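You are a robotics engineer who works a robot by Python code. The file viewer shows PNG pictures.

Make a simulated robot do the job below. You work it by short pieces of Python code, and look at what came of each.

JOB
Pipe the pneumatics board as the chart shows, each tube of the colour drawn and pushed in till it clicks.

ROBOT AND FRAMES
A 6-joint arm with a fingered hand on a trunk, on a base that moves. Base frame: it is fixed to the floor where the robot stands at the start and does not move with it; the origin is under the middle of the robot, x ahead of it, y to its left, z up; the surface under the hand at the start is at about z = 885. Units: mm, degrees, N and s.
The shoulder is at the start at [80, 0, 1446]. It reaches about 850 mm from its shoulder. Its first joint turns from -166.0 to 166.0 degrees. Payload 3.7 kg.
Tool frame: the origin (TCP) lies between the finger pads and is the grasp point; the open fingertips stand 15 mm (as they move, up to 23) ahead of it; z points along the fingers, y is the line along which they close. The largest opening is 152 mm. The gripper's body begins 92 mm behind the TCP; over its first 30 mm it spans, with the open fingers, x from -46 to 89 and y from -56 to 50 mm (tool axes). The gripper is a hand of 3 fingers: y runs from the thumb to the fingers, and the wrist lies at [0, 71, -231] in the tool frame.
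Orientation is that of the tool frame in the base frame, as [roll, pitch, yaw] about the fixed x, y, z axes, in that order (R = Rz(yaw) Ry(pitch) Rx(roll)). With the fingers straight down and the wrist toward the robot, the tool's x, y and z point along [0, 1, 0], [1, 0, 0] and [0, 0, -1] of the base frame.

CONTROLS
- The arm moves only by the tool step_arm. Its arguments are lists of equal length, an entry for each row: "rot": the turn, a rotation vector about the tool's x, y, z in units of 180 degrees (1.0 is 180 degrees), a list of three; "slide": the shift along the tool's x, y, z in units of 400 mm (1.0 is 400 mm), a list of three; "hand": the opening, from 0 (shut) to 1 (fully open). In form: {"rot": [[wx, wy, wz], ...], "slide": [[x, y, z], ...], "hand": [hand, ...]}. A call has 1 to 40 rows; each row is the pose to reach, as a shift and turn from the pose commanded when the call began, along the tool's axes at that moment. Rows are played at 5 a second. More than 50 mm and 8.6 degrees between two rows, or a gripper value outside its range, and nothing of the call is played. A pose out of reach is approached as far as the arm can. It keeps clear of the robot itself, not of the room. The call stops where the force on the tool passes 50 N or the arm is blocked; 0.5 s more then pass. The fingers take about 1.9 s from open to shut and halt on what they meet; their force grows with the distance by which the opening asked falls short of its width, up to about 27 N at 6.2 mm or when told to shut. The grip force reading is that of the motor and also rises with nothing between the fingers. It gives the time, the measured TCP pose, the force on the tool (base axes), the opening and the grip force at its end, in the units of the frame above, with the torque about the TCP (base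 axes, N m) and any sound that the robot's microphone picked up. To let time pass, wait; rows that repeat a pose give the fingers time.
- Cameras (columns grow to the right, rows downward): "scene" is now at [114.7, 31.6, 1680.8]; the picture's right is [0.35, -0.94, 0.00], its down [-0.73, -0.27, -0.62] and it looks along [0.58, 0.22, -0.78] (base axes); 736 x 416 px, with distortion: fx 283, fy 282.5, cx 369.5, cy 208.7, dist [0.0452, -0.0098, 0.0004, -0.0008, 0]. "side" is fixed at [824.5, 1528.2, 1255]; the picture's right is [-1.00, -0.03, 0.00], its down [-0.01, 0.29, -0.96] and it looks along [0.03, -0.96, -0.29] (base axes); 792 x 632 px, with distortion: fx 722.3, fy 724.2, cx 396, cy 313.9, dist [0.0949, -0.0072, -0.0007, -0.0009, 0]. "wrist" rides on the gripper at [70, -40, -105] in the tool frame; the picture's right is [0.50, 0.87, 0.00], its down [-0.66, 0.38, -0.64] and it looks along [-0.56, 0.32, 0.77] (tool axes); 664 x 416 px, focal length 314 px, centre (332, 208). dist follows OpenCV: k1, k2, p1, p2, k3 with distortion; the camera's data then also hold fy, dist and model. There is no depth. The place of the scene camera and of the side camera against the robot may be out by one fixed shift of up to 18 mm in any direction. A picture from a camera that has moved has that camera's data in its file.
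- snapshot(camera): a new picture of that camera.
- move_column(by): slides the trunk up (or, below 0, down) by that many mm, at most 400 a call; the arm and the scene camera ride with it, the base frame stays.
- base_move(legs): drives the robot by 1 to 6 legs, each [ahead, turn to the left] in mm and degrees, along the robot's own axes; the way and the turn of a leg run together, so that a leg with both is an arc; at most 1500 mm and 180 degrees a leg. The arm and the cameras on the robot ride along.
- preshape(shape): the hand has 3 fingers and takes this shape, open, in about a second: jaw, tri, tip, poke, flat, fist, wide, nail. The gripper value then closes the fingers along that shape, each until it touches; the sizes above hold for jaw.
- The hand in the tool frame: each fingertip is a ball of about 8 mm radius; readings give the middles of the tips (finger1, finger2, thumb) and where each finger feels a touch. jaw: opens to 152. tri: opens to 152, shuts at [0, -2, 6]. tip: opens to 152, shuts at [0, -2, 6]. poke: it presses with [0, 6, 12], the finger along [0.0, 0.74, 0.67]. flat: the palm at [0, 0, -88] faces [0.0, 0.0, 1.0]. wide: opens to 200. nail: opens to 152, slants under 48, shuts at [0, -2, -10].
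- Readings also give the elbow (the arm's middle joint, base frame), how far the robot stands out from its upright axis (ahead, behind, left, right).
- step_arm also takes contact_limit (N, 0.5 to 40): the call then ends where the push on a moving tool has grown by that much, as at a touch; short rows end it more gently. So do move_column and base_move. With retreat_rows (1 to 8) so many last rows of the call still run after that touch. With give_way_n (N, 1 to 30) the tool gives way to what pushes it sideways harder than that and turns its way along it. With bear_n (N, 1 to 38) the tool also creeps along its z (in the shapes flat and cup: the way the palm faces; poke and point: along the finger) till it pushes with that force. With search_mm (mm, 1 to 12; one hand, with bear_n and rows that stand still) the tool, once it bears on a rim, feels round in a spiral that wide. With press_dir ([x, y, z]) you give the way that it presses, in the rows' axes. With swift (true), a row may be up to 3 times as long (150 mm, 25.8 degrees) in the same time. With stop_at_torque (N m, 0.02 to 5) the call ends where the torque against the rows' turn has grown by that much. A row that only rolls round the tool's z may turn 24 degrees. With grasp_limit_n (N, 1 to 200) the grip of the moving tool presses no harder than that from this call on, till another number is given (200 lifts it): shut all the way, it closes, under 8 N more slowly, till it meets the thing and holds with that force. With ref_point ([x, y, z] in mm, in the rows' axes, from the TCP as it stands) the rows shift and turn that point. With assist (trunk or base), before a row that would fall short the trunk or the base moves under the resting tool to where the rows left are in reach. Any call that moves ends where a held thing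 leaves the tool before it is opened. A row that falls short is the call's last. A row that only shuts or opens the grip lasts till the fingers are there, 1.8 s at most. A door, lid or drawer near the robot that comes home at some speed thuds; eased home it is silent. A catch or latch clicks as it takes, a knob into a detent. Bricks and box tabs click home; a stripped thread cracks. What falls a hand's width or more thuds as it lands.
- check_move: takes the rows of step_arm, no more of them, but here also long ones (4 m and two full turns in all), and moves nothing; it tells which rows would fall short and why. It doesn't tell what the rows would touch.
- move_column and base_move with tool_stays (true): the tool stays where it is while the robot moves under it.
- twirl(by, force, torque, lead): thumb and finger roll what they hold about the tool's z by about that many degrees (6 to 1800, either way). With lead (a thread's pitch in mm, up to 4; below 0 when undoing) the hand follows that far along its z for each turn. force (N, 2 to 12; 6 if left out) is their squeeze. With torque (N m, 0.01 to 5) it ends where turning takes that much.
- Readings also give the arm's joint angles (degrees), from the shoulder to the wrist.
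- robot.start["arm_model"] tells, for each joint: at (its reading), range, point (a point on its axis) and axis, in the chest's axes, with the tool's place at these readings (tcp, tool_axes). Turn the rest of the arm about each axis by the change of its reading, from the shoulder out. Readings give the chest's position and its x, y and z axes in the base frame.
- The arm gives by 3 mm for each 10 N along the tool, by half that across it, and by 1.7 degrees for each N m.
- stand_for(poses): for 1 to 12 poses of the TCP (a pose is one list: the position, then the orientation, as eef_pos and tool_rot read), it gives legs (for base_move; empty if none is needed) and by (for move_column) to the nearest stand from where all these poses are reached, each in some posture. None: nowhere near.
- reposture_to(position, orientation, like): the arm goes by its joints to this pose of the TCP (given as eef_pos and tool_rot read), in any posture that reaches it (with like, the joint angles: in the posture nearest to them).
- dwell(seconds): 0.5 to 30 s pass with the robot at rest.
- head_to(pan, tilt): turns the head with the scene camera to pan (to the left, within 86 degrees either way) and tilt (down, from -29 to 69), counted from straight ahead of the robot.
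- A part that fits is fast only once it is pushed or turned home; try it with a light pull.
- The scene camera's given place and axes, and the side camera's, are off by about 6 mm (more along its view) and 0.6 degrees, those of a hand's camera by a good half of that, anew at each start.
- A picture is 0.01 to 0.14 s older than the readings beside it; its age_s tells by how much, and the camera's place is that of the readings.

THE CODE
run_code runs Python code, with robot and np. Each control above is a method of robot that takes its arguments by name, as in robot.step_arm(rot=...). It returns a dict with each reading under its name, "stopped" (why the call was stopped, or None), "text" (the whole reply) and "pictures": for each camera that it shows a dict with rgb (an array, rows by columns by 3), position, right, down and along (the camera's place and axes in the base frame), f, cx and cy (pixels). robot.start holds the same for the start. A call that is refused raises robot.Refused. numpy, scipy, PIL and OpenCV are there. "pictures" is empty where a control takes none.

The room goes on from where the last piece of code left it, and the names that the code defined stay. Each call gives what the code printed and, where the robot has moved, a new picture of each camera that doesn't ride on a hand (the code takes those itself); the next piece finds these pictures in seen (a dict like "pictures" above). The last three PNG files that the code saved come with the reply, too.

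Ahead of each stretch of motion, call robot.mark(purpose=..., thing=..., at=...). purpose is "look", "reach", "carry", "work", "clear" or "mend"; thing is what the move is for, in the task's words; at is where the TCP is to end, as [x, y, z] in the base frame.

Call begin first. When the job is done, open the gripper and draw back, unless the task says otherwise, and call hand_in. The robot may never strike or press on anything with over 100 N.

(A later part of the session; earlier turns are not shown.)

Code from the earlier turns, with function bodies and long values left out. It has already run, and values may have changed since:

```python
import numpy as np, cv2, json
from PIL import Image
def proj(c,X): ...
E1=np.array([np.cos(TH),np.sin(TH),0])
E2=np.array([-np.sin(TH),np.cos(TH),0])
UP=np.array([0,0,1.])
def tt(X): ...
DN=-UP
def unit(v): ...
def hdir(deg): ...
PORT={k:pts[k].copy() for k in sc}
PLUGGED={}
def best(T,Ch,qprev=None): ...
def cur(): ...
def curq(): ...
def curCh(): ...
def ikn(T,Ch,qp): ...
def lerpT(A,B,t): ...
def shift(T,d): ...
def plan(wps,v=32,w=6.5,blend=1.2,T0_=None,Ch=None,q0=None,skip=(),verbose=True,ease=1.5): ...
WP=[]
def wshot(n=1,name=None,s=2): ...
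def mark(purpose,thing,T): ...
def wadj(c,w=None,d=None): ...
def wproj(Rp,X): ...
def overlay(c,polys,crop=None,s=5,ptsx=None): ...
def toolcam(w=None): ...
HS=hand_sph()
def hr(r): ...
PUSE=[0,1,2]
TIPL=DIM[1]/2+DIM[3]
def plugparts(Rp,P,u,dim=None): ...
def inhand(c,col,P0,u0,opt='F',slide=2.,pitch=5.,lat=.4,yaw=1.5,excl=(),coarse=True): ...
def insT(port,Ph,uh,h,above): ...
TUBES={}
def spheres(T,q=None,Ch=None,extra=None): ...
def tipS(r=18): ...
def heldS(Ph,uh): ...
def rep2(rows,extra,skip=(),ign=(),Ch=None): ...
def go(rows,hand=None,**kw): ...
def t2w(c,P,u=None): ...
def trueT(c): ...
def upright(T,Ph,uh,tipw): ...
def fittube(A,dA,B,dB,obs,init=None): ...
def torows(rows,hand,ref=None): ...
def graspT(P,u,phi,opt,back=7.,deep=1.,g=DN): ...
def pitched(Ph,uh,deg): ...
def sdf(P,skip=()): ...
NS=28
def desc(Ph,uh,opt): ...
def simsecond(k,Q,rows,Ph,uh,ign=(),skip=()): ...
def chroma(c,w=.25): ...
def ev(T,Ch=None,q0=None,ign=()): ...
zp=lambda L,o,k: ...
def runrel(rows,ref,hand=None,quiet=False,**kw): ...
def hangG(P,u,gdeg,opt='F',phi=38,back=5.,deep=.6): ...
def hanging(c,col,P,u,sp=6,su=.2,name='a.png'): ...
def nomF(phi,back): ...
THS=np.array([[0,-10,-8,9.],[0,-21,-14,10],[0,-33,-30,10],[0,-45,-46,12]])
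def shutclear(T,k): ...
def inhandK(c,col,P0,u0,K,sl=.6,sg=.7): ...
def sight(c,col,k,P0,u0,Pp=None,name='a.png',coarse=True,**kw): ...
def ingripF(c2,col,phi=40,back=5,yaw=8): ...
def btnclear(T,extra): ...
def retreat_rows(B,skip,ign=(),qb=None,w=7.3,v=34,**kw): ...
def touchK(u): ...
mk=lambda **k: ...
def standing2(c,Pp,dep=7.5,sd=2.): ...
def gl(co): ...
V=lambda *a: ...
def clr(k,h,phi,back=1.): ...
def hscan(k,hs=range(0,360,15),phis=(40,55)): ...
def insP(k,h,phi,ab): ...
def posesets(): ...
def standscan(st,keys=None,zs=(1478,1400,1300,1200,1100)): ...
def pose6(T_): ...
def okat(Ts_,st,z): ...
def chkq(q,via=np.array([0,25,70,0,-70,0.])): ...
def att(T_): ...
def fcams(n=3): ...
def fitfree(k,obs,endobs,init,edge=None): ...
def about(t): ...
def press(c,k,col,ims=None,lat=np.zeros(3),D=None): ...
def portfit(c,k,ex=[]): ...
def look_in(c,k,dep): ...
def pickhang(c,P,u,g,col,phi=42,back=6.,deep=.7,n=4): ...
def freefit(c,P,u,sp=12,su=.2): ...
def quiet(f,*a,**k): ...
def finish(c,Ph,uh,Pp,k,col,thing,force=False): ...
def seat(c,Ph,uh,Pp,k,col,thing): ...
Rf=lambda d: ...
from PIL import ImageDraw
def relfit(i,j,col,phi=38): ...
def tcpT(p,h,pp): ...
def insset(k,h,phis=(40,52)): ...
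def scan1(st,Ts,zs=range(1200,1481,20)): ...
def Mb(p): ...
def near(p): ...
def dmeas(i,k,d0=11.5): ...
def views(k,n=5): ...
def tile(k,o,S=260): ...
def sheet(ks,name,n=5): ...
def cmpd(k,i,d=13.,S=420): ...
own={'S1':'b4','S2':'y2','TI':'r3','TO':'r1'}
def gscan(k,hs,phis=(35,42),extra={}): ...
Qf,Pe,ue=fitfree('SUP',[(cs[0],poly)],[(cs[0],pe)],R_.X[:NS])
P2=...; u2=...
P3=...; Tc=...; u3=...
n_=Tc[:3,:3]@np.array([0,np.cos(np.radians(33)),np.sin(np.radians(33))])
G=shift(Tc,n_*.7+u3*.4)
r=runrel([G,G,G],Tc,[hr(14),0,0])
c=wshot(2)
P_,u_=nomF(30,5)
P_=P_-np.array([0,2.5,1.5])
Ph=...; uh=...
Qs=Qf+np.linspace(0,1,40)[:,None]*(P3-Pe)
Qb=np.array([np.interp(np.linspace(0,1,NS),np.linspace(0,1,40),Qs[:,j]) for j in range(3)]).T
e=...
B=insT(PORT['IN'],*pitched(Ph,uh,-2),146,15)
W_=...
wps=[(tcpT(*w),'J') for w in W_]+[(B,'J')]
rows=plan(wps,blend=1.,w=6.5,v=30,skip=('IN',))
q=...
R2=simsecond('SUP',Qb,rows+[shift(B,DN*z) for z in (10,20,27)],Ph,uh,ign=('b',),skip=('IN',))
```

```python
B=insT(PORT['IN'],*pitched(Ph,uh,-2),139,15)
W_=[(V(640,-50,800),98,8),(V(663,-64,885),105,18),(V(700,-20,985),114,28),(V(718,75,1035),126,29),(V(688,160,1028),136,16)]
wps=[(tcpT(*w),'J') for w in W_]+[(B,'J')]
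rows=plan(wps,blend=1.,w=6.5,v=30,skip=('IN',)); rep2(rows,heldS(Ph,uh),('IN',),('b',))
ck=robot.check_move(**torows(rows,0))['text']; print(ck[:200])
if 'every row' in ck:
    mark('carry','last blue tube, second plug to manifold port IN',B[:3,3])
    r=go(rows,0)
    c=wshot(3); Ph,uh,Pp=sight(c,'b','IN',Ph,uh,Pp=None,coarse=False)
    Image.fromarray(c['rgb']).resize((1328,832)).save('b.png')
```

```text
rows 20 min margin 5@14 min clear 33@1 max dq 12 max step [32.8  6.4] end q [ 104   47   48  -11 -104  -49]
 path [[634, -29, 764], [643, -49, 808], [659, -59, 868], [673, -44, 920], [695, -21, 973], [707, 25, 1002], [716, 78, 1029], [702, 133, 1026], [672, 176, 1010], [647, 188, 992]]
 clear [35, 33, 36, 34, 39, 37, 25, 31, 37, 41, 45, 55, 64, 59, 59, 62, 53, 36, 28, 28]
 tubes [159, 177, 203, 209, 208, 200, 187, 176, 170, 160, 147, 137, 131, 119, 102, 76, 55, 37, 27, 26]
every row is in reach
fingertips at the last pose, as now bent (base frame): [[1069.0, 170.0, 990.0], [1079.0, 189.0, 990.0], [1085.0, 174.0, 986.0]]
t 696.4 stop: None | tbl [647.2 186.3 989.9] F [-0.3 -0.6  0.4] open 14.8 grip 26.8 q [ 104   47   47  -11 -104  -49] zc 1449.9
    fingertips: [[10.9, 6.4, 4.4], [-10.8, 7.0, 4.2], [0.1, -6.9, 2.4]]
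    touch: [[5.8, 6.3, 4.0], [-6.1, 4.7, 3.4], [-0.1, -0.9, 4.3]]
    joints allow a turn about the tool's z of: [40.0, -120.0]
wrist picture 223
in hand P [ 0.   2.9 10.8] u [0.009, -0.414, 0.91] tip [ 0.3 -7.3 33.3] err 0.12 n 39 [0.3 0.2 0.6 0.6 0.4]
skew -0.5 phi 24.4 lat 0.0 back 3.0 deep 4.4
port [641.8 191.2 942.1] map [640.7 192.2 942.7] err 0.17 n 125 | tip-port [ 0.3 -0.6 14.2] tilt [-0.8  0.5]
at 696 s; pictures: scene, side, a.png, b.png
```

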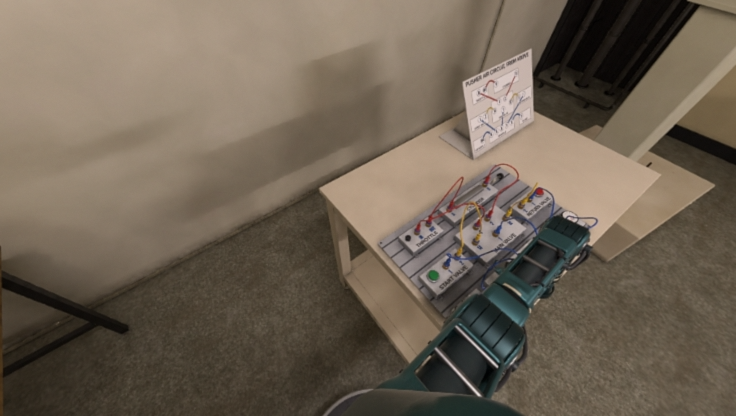

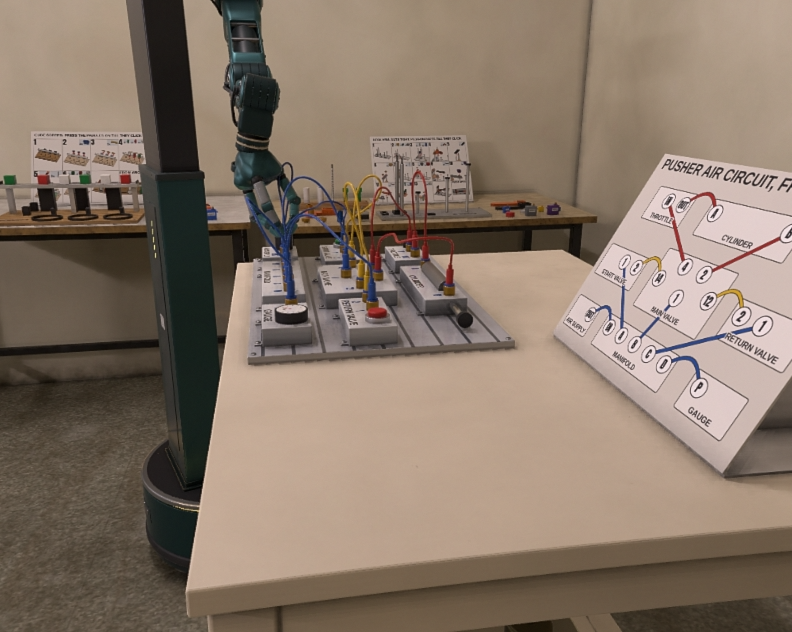

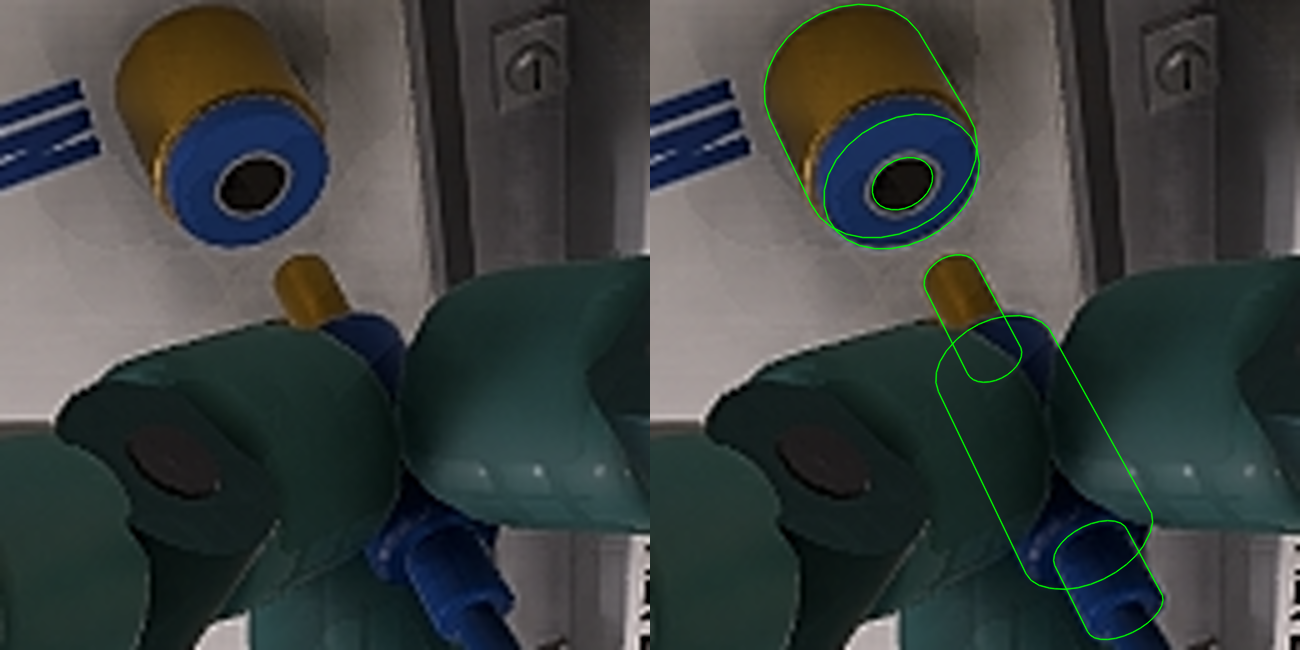

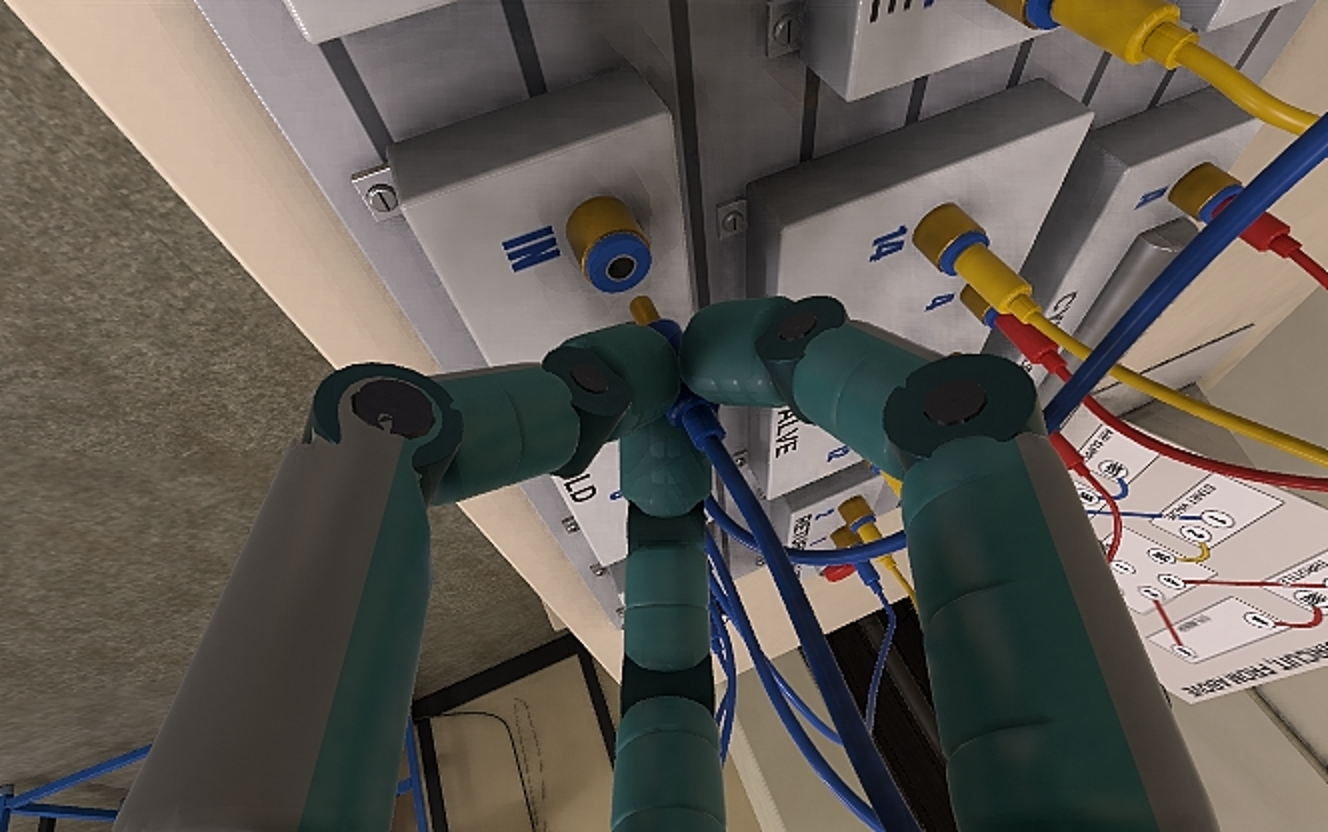

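```python
mark('work','last blue tube, second plug into manifold port IN',Pp+UP*25)
Tc=trueT(c); tip,uw=t2w(c,Ph+uh*TIPL,uh); z0=tip[2]-Pp[2]
view=Pp-wadj(c)[1]; view[2]=0; tgt=Pp-unit(view)*.2; B=upright(Tc,Ph,uh,np.r_[tgt[:2],tip[2]])
rows=[lerpT(Tc,shift(B,DN*z0*.3),.6),shift(B,DN*z0*.5),shift(B,DN*z0*.8)]+[shift(B,DN*(z0+z)) for z in (1,4,7,9.5,11,12)]
r=runrel(rows,Tc,0,contact_limit=6.5); FEEDREF=rows[-1]
c=wshot(3); dep=Tc[2,3]-trueT(c)[2,3]-z0+(B[2,3]-Tc[2,3]); print('depth',dep); Pq,Ps,us=look_in(c,'IN',max(min(dep,8),1))
```

```text
t 699.0 stop: stopped in row 9: the force on the tool changed by as much as was asked; the commanded pose now lies on the row's line, as far along as the tool got | tbl [645.4 187.9 968.4] F [ 0.3 -0.4  0.8] open 14.4 grip 27.0 q [104  49  39 -12 -98 -47] zc 1449.9
    fingertips: [[10.9, 6.4, 4.4], [-10.8, 7.0, 4.2], [-0.1, -4.7, 1.2]]
    touch: [[5.6, 6.1, 4.0], [-5.7, 6.4, 3.6], [0.1, -1.0, 3.6]]
    joints allow a turn about the tool's z of: [20.0, -120.0]
    stopped in row 9: the force on the tool changed by as much as was asked; the commanded pose now lies on the row's line, as far along as the tool got
wrist picture 224
depth 7.164031385050976
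port [639.5 192.5 942.3] err 0.15 n 102
standing plug [639.4 192.7 959.4] tilt [ 0.4 -0.9] depth 7.6 err 0.14 n 20
skew -0.9 phi 25.5 lat 0.3 back 3.3 deep 4.0
pinch - port [-2.9  2.1 20.5]
at 699 s; pictures: scene, side, b.png
```

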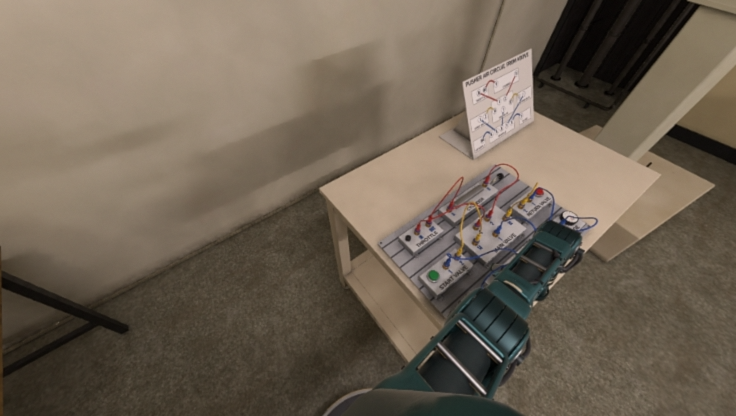

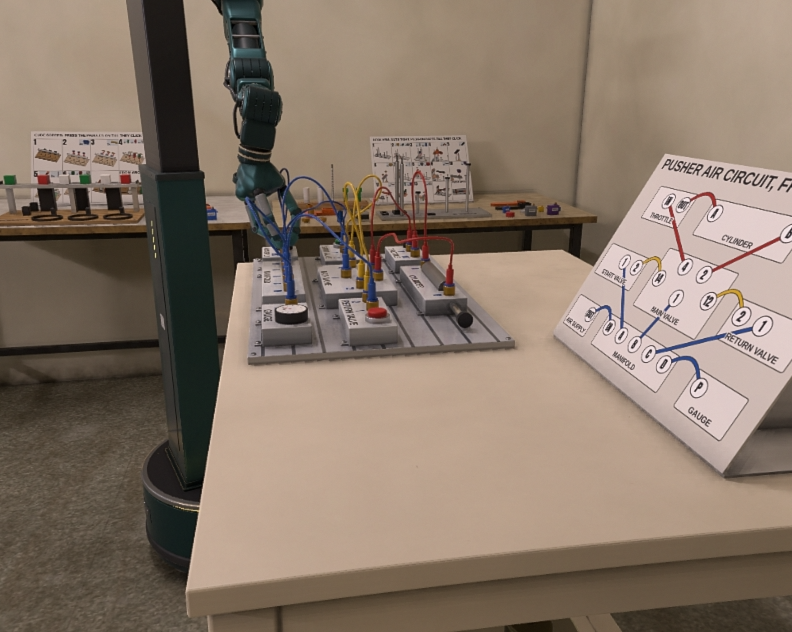

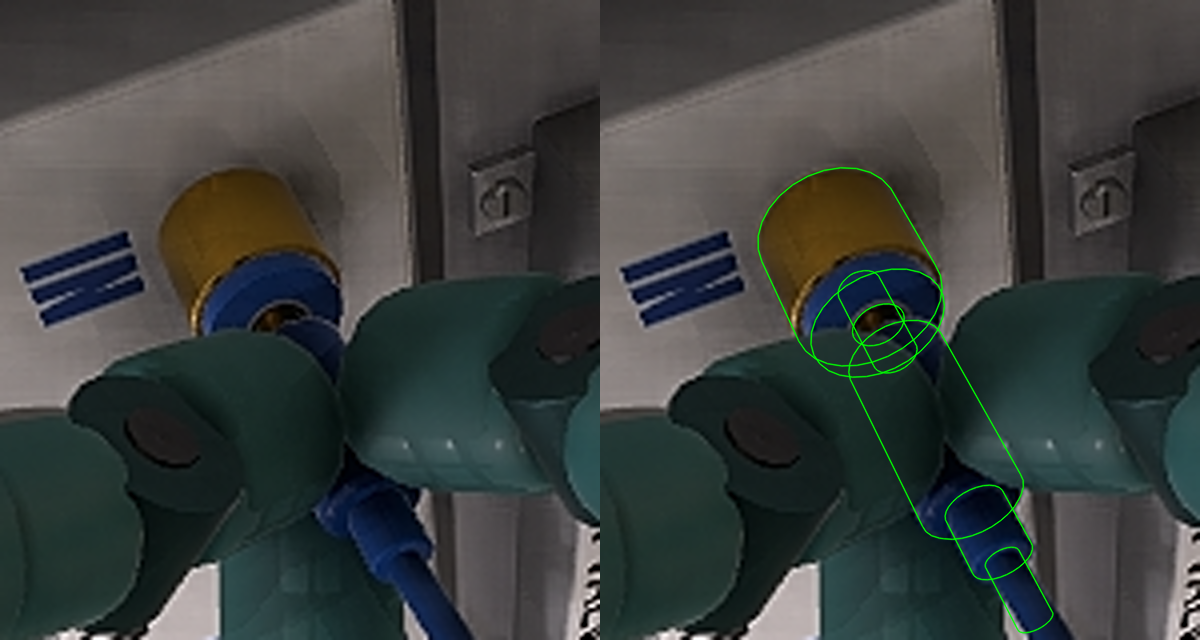

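```python
Pn=Pq+UP*(TIPL-7.6); G=graspT(Pn,DN,42,'F',back=6.3,deep=.5,g=hdir(145)+DN*.01); print(ev(G,ign=('b',)),ev(shift(G,DN*19),ign=('b',)),shutclear(shift(G,DN*11),'IN'))
Tc=trueT(c); mark('reach','last blue tube, higher pinch on the plug in manifold port IN',G[:3,3])
r=runrel([Tc]+[lerpT(Tc,G,t) for t in (.12,.4,.7,.92,1)],Tc,[hr(15),hr(17),hr(18),hr(18),hr(18),hr(18)])
c=wshot(3); Pq,Ps,us=look_in(c,'IN',7.6)
```

```text
('m21 c36 t27', [111, 38, 56, 2, -93, -58]) ('m26 c21 t26', [111, 39, 51, 2, -88, -59]) shut c18(46) thumb [22.0, 18.0, 23.0, 30.0] t26
t 700.5 stop: None | tbl [649.9 186.6 966.9] F [-0.6  0.   0.4] open 20.3 grip 0.0 q [110  38  55   1 -92 -58] zc 1449.9
    fingertips: [[13.3, 8.2, 3.2], [-12.5, 7.0, 4.0], [-0.2, -8.2, 1.7]]
    touch: [[6.1, 8.5, 5.3], [-5.8, 8.8, 4.2], -]
    joints allow a turn about the tool's z of: [40.0, -110.0]
wrist picture 225
port [640.8 192.5 942.9] err 0.18 n 86
standing plug [641.4 193.2 959.9] tilt [-1.1 -2.2] depth 7.7 err 0.12 n 43
skew -2.5 phi 42.0 lat 1.0 back 5.8 deep 0.9
pinch - port [-0.  -0.  22.7]
at 700 s; pictures: scene, side, b.png
```

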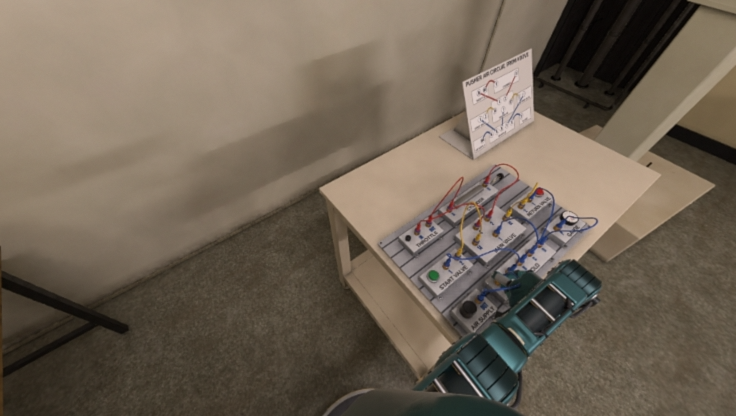

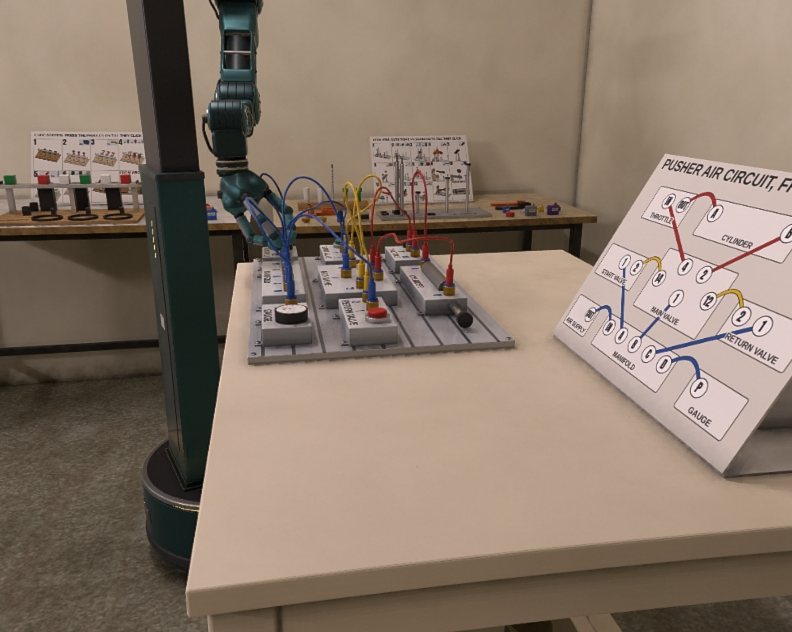

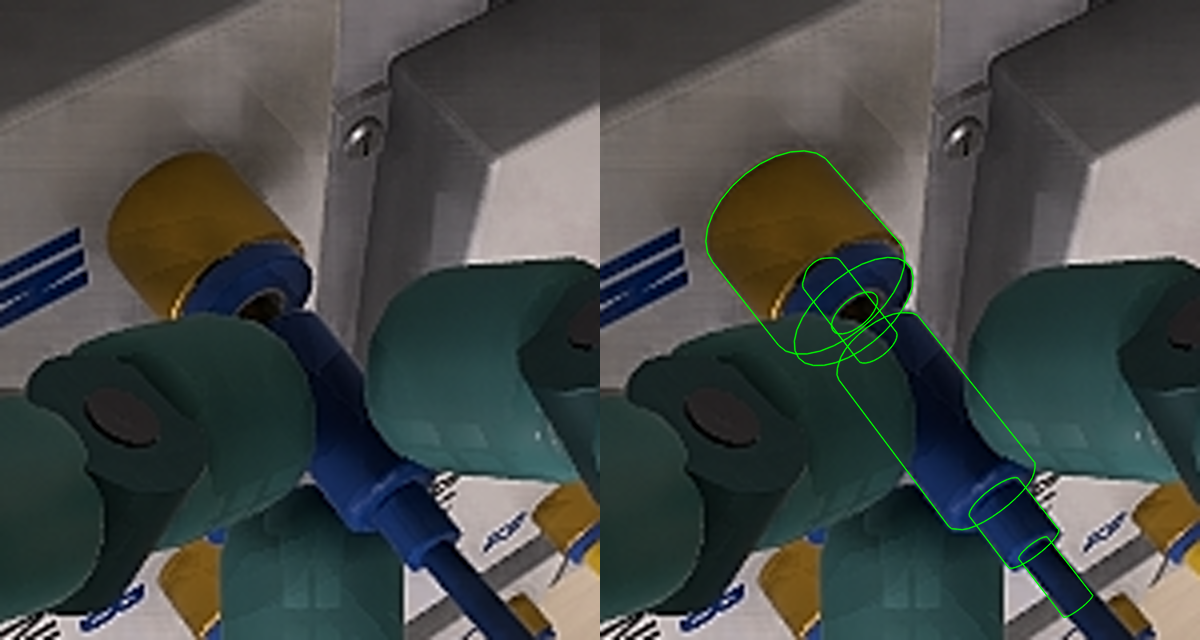

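```python
Tc=trueT(c); G2=shift(Tc,UP*.4); r=runrel([G2,G2],Tc,[0,0])
c=wshot(3); Pq,Ps,us=look_in(c,'IN',7.7)
```

```text
t 702.2 stop: None | tbl [651.3 187.  966.6] F [1.7 0.7 1.3] open 8.1 grip 22.0 q [110  38  55   1 -93 -58] zc 1451.9
    fingertips: [[12.4, 7.2, 4.5], [-8.1, 5.0, 5.1], [-0.6, -0.5, 0.3]]
    touch: [[6.8, 7.8, 6.5], [-3.6, 6.3, 9.8], [-0.6, 1.4, 5.9]]
    joints allow a turn about the tool's z of: [40.0, -110.0]
wrist picture 226
port [640.2 192.8 941. ] err 0.21 n 121
standing plug [639.3 194.2 958. ] tilt [ 1.8 -4.8] depth 7.5 err 0.21 n 30
skew -3.0 phi 45.8 lat -0.5 back 5.7 deep -1.2
pinch - port [ 0.7  1.1 22.7]
at 702 s; pictures: scene, side, b.png
```

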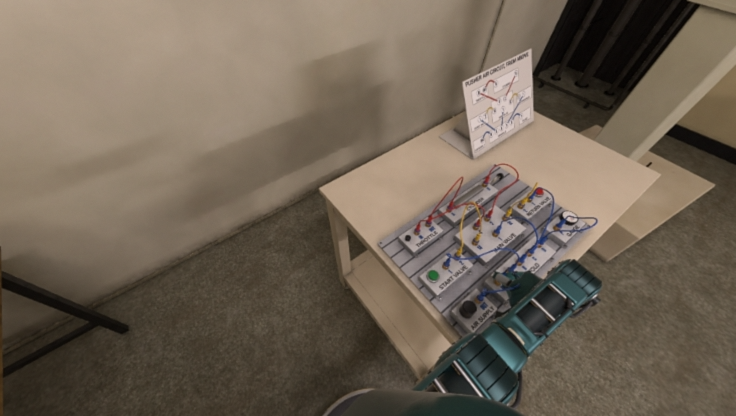

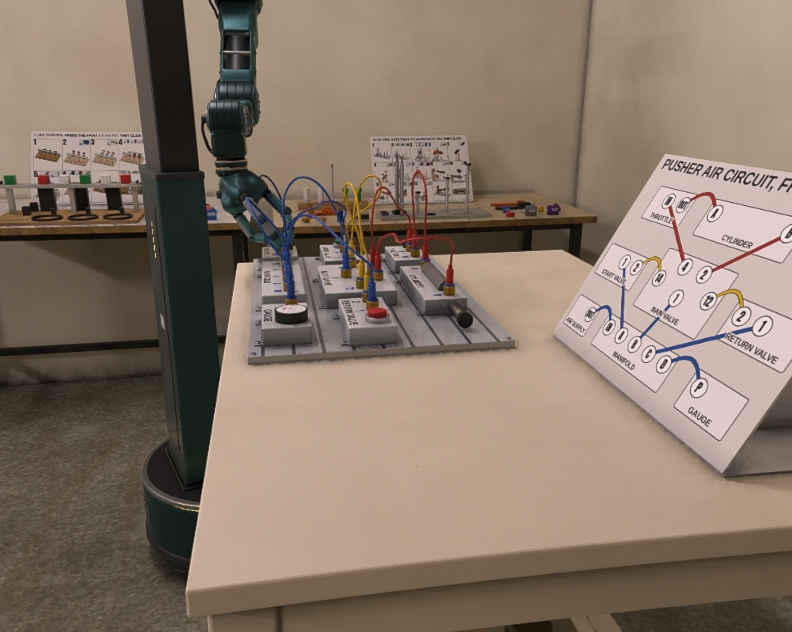

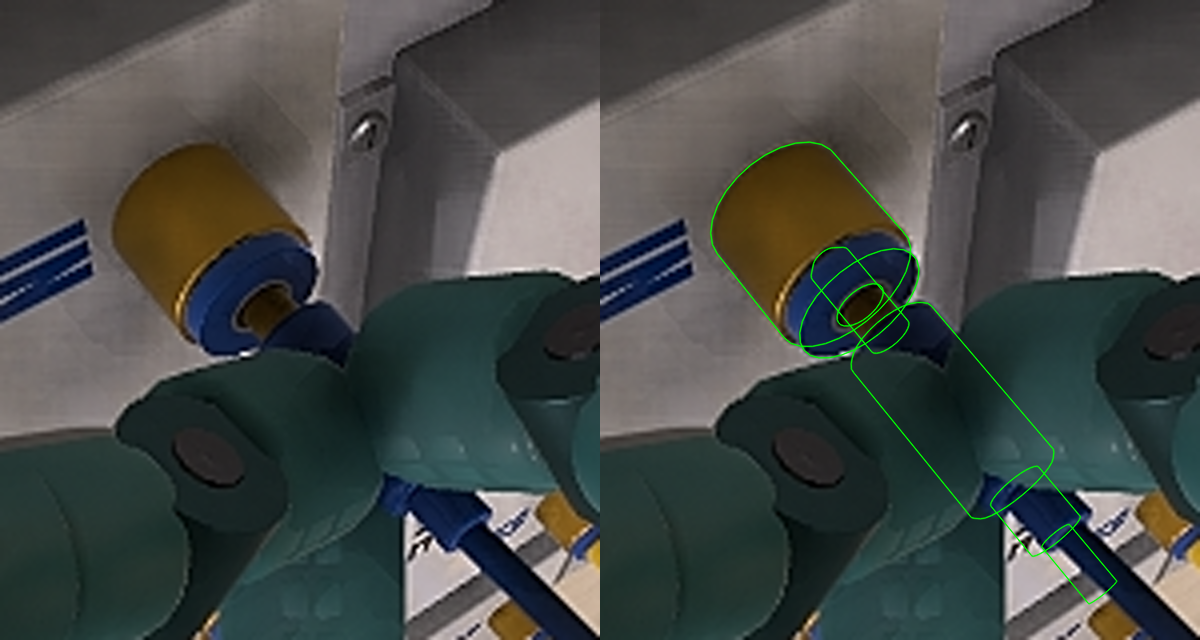

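```python
mark('work','last blue tube, press plug home in manifold port IN',Pq+UP*14)
c,ok=press(c,'IN','b',lat=-0.1*E1-1.1*E2,D=18.5); print(ok)
c=wshot(2); Pq=portfit(c,'IN'); Ps,us=standing2(c,Pq,12)
```

```text
t 703.4 stop: None | tbl [652.1 185.9 958.7] F [ 3.3 -2.  16.3] open 8.5 grip 26.9 q [111  39  52   2 -89 -59] zc 1449.5
    fingertips: [[12.4, 7.2, 4.5], [-8.1, 5.0, 5.1], [0.0, 1.4, 0.5]]
    touch: [[7.2, 8.7, 10.4], [-4.2, 5.2, 10.2], [-0.8, 2.5, 6.9]]
    joints allow a turn about the tool's z of: [30.0, -100.0]
    heard: snap
wrist picture 227
moved [ 1.1  0.1 -8.8]
t 704.2 stop: None | tbl [651.7 186.6 960.9] F [ 3.5  1.2 -1.1] open 8.1 grip 27.2 q [110  38  55   1 -92 -58] zc 1450.5
    fingertips: [[12.4, 7.2, 4.5], [-8.1, 5.0, 5.1], [0.0, 1.4, 0.5]]
    touch: [[7.2, 8.9, 10.4], [-4.1, 6.3, 11.3], -]
    joints allow a turn about the tool's z of: [40.0, -110.0]
wrist picture 228
moved [ 0.7 -1.4  2.4]
True
wrist picture 229
port [641.  192.8 941.8] err 0.14 n 84
standing plug [640.3 193.  954.1] tilt [ 3.2 -1. ] depth 12.4 err 0.16 n 22
at 704 s; pictures: scene, side, b.png
```

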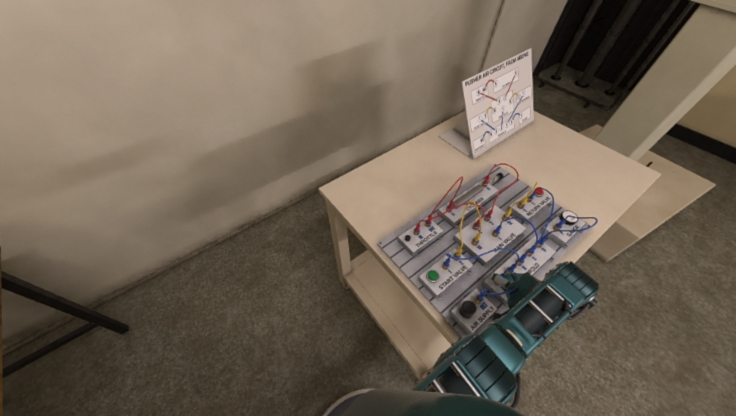

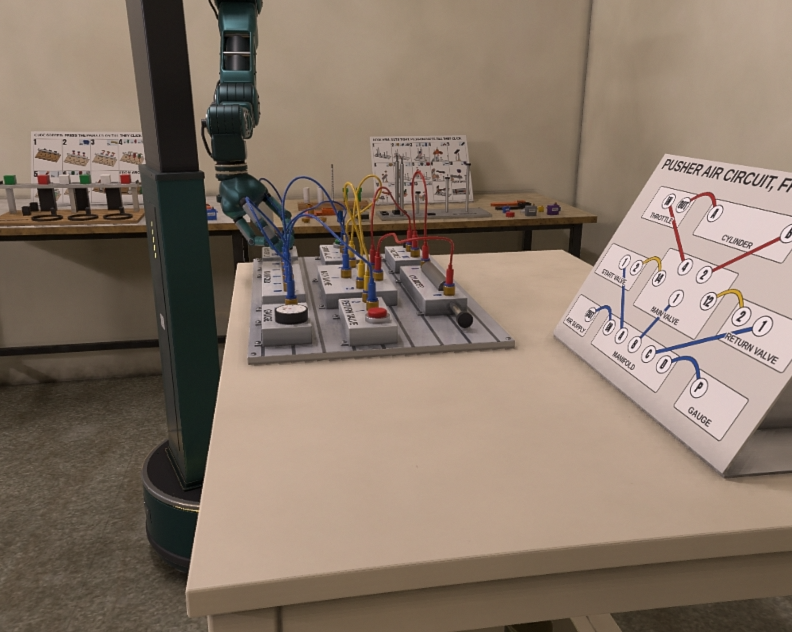

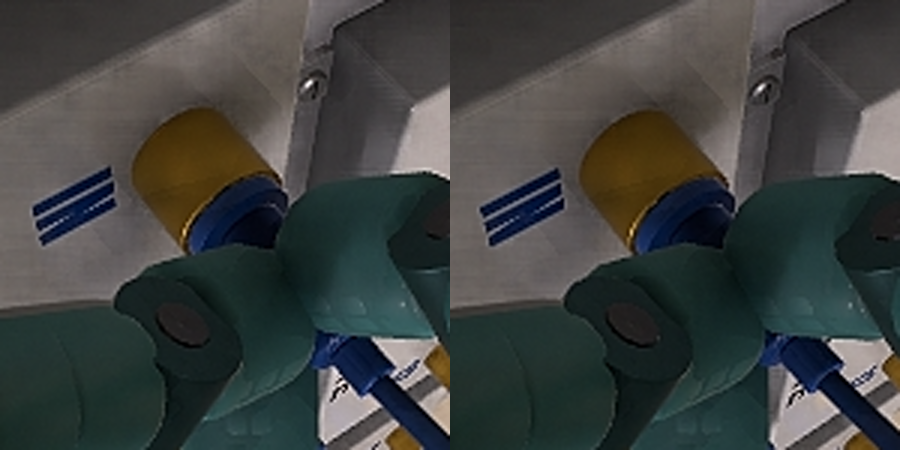

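```python
cs=fcams(4); TUBES.pop('b',None)
def drawt(cam,crop,s,keys,name,wrist=False):
    x0,y0,x1,y1=crop; im=Image.fromarray(cam['rgb']).crop(crop).resize(((x1-x0)*s,(y1-y0)*s),Image.BICUBIC); d=ImageDraw.Draw(im)
    for k in keys:
        Q=TUBES[k]
        if wrist:
            Rp=wadj(cam); Q=Q[((Q-Rp[1])@Rp[0][2])>20]; p=wproj(Rp,Q)
        else: p=proj(cam,Q)
        for x,y in (p-[x0,y0]+.5)*s: d.ellipse((x-2,y-2,x+2,y+2),fill=(0,255,0))
    im.save(name)
drawt(cs[0],(395,160,555,320),6,['r1','r3','y2','b4'],'a.png'); drawt(cs[1],(240,150,440,290),6,['r1','r3','y2','b4'],'b.png'); drawt(WP[217],(180,100,500,416),3,['r1','r3','y2','b4'],'c.png',True)
for k in ('r1','r3','y2','b4'): print(k,[tt(q).round().astype(int).tolist() for q in TUBES[k][::4]])
```

```text
r1 [[385, 179, 974], [385, 184, 1035], [385, 196, 1077], [386, 214, 1099], [386, 234, 1103], [386, 253, 1087], [386, 268, 1053], [386, 276, 999]]
r3 [[486, 290, 974], [487, 285, 1004], [487, 271, 1032], [483, 251, 1054], [471, 226, 1065], [455, 200, 1062], [442, 176, 1049], [428, 153, 1033], [410, 134, 1017], [391, 129, 995]]
y2 [[520, 160, 974], [511, 167, 1001], [492, 184, 1019], [472, 203, 1034], [461, 218, 1064], [467, 224, 1088], [490, 224, 1081], [507, 227, 1056], [512, 235, 1025], [518, 241, 996]]
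b4 [[520, 113, 974], [516, 102, 1002], [524, 92, 1020], [550, 100, 1025], [568, 126, 1024], [576, 159, 1022], [583, 189, 1024], [599, 218, 1026], [620, 240, 1018], [636, 243, 996]]
at 704 s; pictures: a.png, b.png, c.png
```

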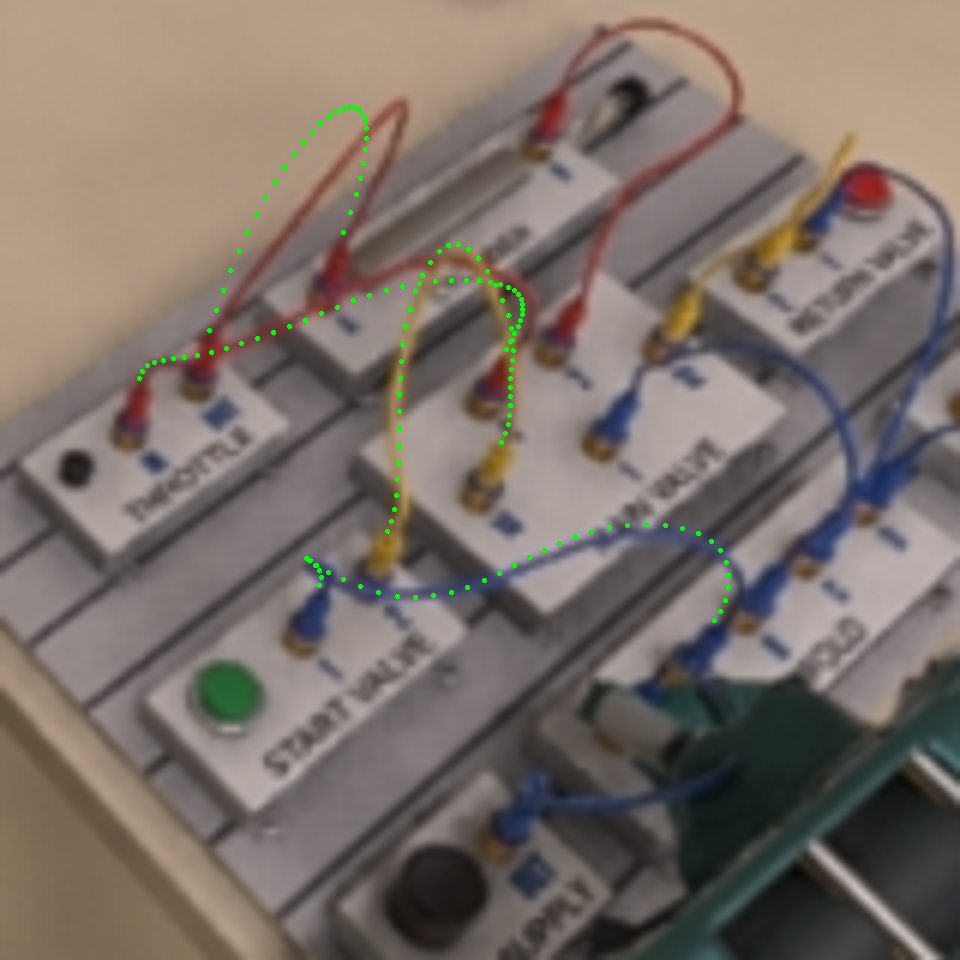

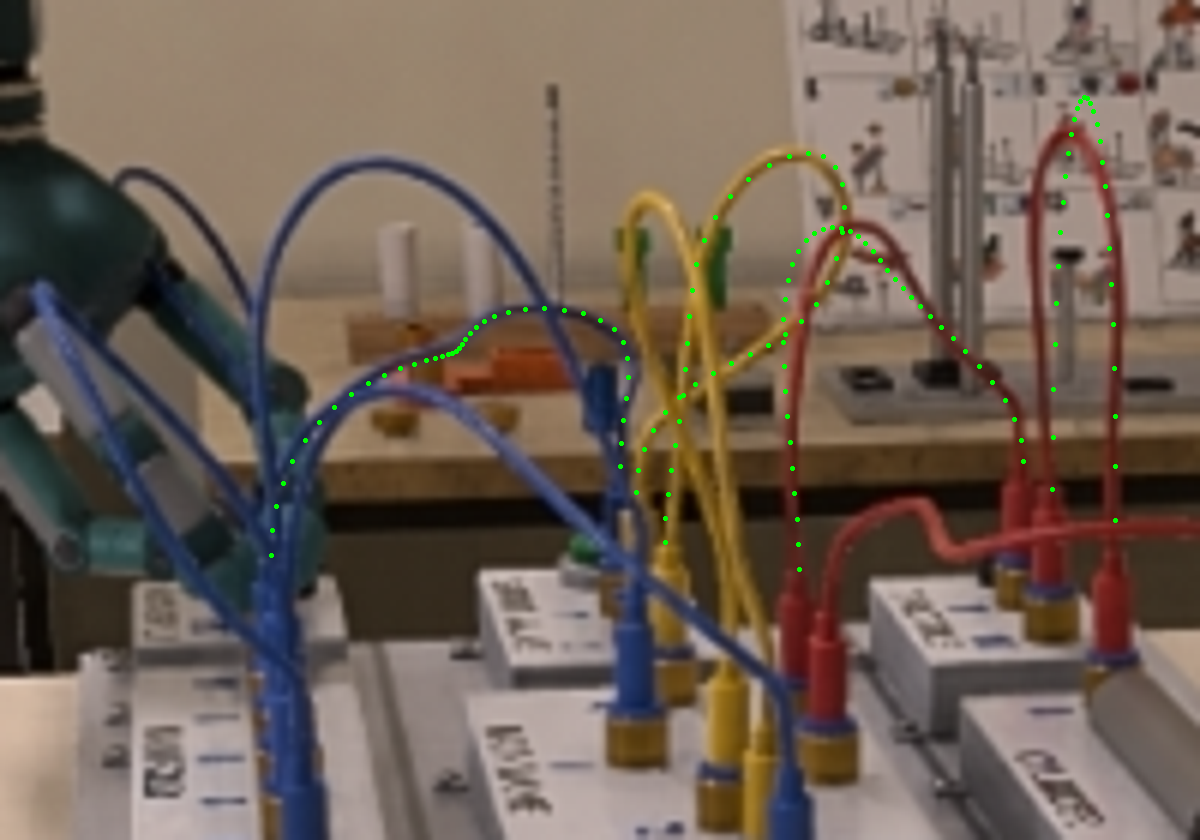

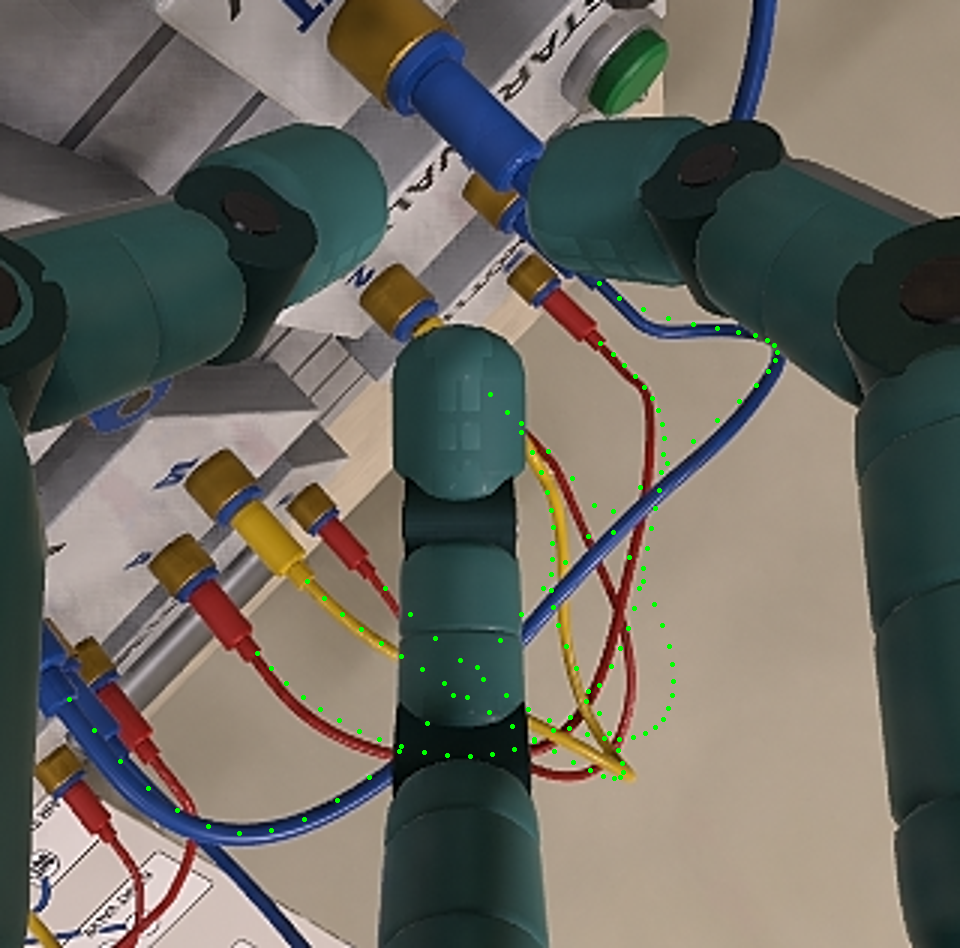

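```python
poly=zp([(535,785),(550,805),(610,803),(680,785),(735,765)],(395,160),6); poly2=zp([(250,310),(210,240),(160,185),(130,172),(115,185)],(240,150),6); poly3=zp([(155,270),(200,330),(245,400)],(240,150),6)
Q5=fittube(PORT['SUP']+UP*31,UP,PORT['IN']+UP*31,UP,[(cs[0],poly),(cs[1],poly2),(cs[1],poly3)]); TUBES['b5']=Q5; PLUGGED['SUP']='b'; PLUGGED['IN']='b'
def gcl(k,G,r=16):
    S_,R_=spheres(G,extra=np.r_[THS,tipS(r)]); d=sdf(S_,(k,))-R_; d[10:13]=99; d[-3:]+=5; o={}
    for n,v in TUBES.items():
        v=v[2:-2] if n==own[k] else v; t=np.linalg.norm(S_[:,None]-v,axis=2).min(1)-R_-2
        if t.min()<14: o[n]=(round(t.min()),int(t.argmin()))
    return round(d.min()),int(d.argmin()),o,round(btnclear(G,THS))
for phi in (30,36,42,48):
    for h in (35,40,45,50,55,60,65,140,145,150,155,160,170,180):
        G=graspT(PORT['S2']+UP*(TIPL-12.9),DN,phi,'F',back=3,deep=.5,g=hdir(h)+DN*.01); a=gcl('S2',G)
        if a[0]>3 and min([v[0] for v in a[2].values()]+[9])>-7: print(phi,h,a,round(best(G,curCh())[1]))
print(HS.round().tolist())
```

```text
tube [[639, 109, 974], [648, 93, 1006], [667, 94, 1036], [683, 120, 1061], [681, 152, 1076], [663, 184, 1075], [644, 197, 1045], [639, 195, 1004]] len 299 cost 15
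30 35 (10, 5, {'r1': (3, 39), 'r3': (4, 37), 'y2': (-6, 2), 'b4': (9, 8)}, 57) 8
30 40 (12, 5, {'r1': (14, 39), 'r3': (6, 39), 'y2': (-5, 2), 'b4': (8, 8)}, 53) 14
30 45 (14, 5, {'r3': (2, 39), 'y2': (-2, 2), 'b4': (8, 8)}, 49) 19
30 50 (14, 46, {'r3': (2, 39), 'y2': (1, 2), 'b4': (7, 7)}, 44) 22
30 55 (11, 46, {'r3': (5, 39), 'y2': (4, 2), 'b4': (5, 7)}, 39) 20
30 60 (7, 46, {'r3': (12, 39), 'y2': (7, 2), 'b4': (4, 7)}, 35) 17
30 65 (4, 46, {'y2': (10, 2), 'b4': (2, 7)}, 31) 15
30 140 (12, 0, {'b4': (2, 8)}, 54) 12
30 145 (11, 0, {'b4': (4, 8)}, 58) 13
30 150 (9, 0, {'b4': (6, 2)}, 60) 15
30 155 (7, 0, {'b4': (4, 2)}, 59) 16
30 160 (6, 0, {'b4': (4, 2)}, 58) 18
30 170 (5, 0, {'b4': (5, 1)}, 58) 21
30 180 (6, 0, {'b4': (5, 3)}, 58) 11
36 35 (8, 5, {'r1': (4, 39), 'r3': (-1, 37), 'y2': (-2, 2), 'b4': (5, 8)}, 56) 7
36 40 (10, 5, {'r3': (3, 39), 'y2': (0, 2), 'b4': (4, 8)}, 51) 16
36 45 (12, 5, {'r3': (-2, 39), 'y2': (3, 2), 'b4': (3, 8)}, 46) 22
36 50 (14, 46, {'r3': (-2, 39), 'y2': (6, 2), 'b4': (3, 8)}, 41) 24
36 55 (11, 46, {'r3': (4, 39), 'y2': (9, 2), 'b4': (2, 8)}, 35) 21
36 60 (7, 46, {'r3': (12, 39), 'y2': (13, 2), 'b4': (2, 8)}, 30) 19
36 65 (4, 46, {'b4': (1, 8)}, 25) 18
36 140 (10, 0, {'b4': (-4, 8)}, 53) 14
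36 145 (8, 0, {'b4': (-3, 8)}, 57) 15
36 150 (7, 0, {'b4': (-1, 8)}, 58) 17
36 155 (5, 0, {'b4': (1, 8)}, 58) 18
36 160 (5, 0, {'b4': (2, 2)}, 57) 20
36 170 (4, 0, {'b4': (1, 3)}, 57) 24
36 180 (6, 0, {'b4': (-1, 3), 'b5': (2, 39)}, 58) 12
42 35 (6, 5, {'r1': (7, 39), 'r3': (-4, 37), 'y2': (3, 2), 'b4': (1, 7)}, 55) 2
42 40 (7, 5, {'r3': (-2, 39), 'y2': (6, 2), 'b4': (0, 8)}, 50) 15
42 50 (12, 5, {'r3': (-4, 39), 'y2': (12, 2), 'b4': (-2, 8)}, 38) 26
42 55 (11, 46, {'r3': (4, 39), 'b4': (-3, 8)}, 31) 24
42 60 (7, 46, {'r3': (14, 39), 'b4': (-3, 8)}, 25) 22
42 65 (4, 46, {'b4': (-4, 8)}, 19) 21
42 155 (4, 0, {'b4': (-6, 8)}, 56) 22
42 170 (4, 0, {'b4': (-6, 3), 'b5': (7, 40)}, 56) 26
[[28.0, 16.0, -13.0, 10.0], [36.0, 21.0, -29.0, 10.0], [44.0, 25.0, -46.0, 12.0], [40.0, 23.0, -68.0, 12.0], [36.0, 20.0, -90.0, 12.0], [-28.0, 16.0, -13.0, 10.0], [-36.0, 21.0, -29.0, 10.0], [-44.0, 25.0, -46.0, 12.0], [-40.0, 23.0, -68.0, 12.0], [-36.0, 20.0, -90.0, 12.0], [0.0, -32.0, -13.0, 10.0], [0.0, -41.0, -29.0, 10.0], [0.0, -51.0, -46.0, 12.0], [0.0, -46.0, -68.0, 12.0], [0.0, -41.0, -90.0, 12.0], [34.0, 0.0, -108.0, 17.0], [26.0, 0.0, -130.0, 20.0], [29.0, 17.0, -108.0, 17.0], [23.0, 13.0, -130.0, 20.0], [17.0, 29.0, -108.0, 17.0], [13.0, 23.0, -130.0, 20.0], [0.0, 34.0, -108.0, 17.0], [0.0, 26.0, -130.0, 20.0], [-17.0, 29.0, -108.0, 17.0], [-13.0, 23.0, -130.0, 20.0], [-29.0, 17.0, -108.0, 17.0], [-23.0, 13.0, -130.0, 20.0], [-34.0, 0.0, -108.0, 17.0], [-26.0, 0.0, -130.0, 20.0], [-29.0, -17.0, -108.0, 17.0], [-23.0, -13.0, -130.0, 20.0], [-17.0, -29.0, -108.0, 17.0], [-13.0, -23.0, -130.0, 20.0], [-0.0, -34.0, -108.0, 17.0], [-0.0, -26.0, -130.0, 20.0], [17.0, -29.0, -108.0, 17.0], [13.0, -23.0, -130.0, 20.0], [29.0, -17.0, -108.0, 17.0], [23.0, -13.0, -130.0, 20.0], [73.0, -42.0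, -110.0, 20.0], [55.0, -35.0, -125.0, 18.0], [0.0, 51.0, -208.0, 37.0], [0.0, 32.0, -185.0, 37.0], [0.0, 13.0, -162.0, 37.0], [0.0, 71.0, -231.0, 46.0]]
at 704 s; pictures: none, as the robot has not moved
```

```python
GS2=graspT(PORT['S2']+UP*(TIPL-11.1),DN,39,'F',back=5.5,deep=.5,g=hdir(56)+DN*.01); print(gcl('S2',GS2),gcl('S2',shift(GS2,DN*7),11),gcl('S2',shift(GS2,UP*16),11))
for az,el in ((236,90),(236,70),(236,55),(236,40),(220,55),(220,40),(205,55),(205,70),(180,70)):
    v=hdir(az)*np.cos(np.radians(el))+UP*np.sin(np.radians(el)); out=[]
    for s in (10,20,35,50,70,95,120):
        a=gcl('S2',shift(GS2,v*s),17); out.append('%d|%s'%(a[0],','.join('%s%d'%(n+':',x[0]) for n,x in a[2].items() if x[0]<9)))
    print(az,el,out)
```

```text
(10, 46, {'r3': (8, 39), 'y2': (11, 1), 'b4': (1, 8)}, 34) (10, 46, {'r3': (4, 39), 'y2': (14, 2), 'b4': (-1, 8)}, 31) (10, 46, {'y2': (0, 49), 'b4': (4, 7)}, 44)
236 90 ['10|y2:5,b4:2', '11|y2:0,b4:6', '20|y2:-7', '31|y2:-1', '47|', '70|', '94|']
236 70 ['10|y2:7,b4:2', '11|y2:3,b4:3', '17|y2:4', '25|', '41|', '64|', '88|']
236 55 ['10|y2:8,b4:1', '12|y2:7,b4:0', '16|b4:7', '23|', '39|', '62|', '85|']
236 40 ['11|b4:0', '11|b4:-3', '12|b4:1', '19|b4:-1', '34|b4:4', '57|', '80|']
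220 55 ['12|b4:2', '15|b4:3', '21|', '29|', '45|', '67|', '91|']
220 40 ['13|b4:2', '15|b4:1', '16|r3:8,b4:5', '24|b4:6', '39|', '61|', '78|']
205 55 ['13|b4:4', '17|y2:7,b4:6', '26|r3:6', '34|r3:7', '50|', '72|', '88|']
205 70 ['12|y2:8,b4:3', '14|y2:6,b4:6', '23|y2:5', '32|y2:8', '48|', '70|', '94|']
180 70 ['13|y2:8,b4:5', '16|y2:3', '26|r3:7,y2:3', '37|r3:7,y2:4', '53|', '75|', '99|']
at 704 s; pictures: none, as the robot has not moved
```

```python
cs=fcams(6)
def bright(cam,g=.6): return dict(cam,rgb=(255*(cam['rgb']/255.)**g).astype(np.uint8))
drawt(bright(cs[0]),(465,245,565,325),9,['b5'],'a.png'); drawt(bright(cs[1]),(215,160,315,270),8,['b5'],'b.png'); drawt(WP[-1],(0,0,664,416),2,['b5'],'c.png',True)
S_,R_=spheres(cur()); t=np.linalg.norm(S_[:,None]-Q5,axis=2).min(1)-R_-2; print([(i,round(x)) for i,x in enumerate(t) if x<12]); print(tt(S_[[2,4,7,9,12,14]]).round())
```

```text
[(15, -1), (16, 3), (17, -7), (18, -5), (19, -7), (20, -5), (21, -3), (22, 1)]
[[ 636.  144. 1012.]
 [ 667.  132. 1042.]
 [ 686.  216. 1012.]
 [ 708.  190. 1042.]
 [ 708.  147.  962.]
 [ 726.  135. 1001.]]
at 704 s; pictures: a.png, b.png, c.png
```

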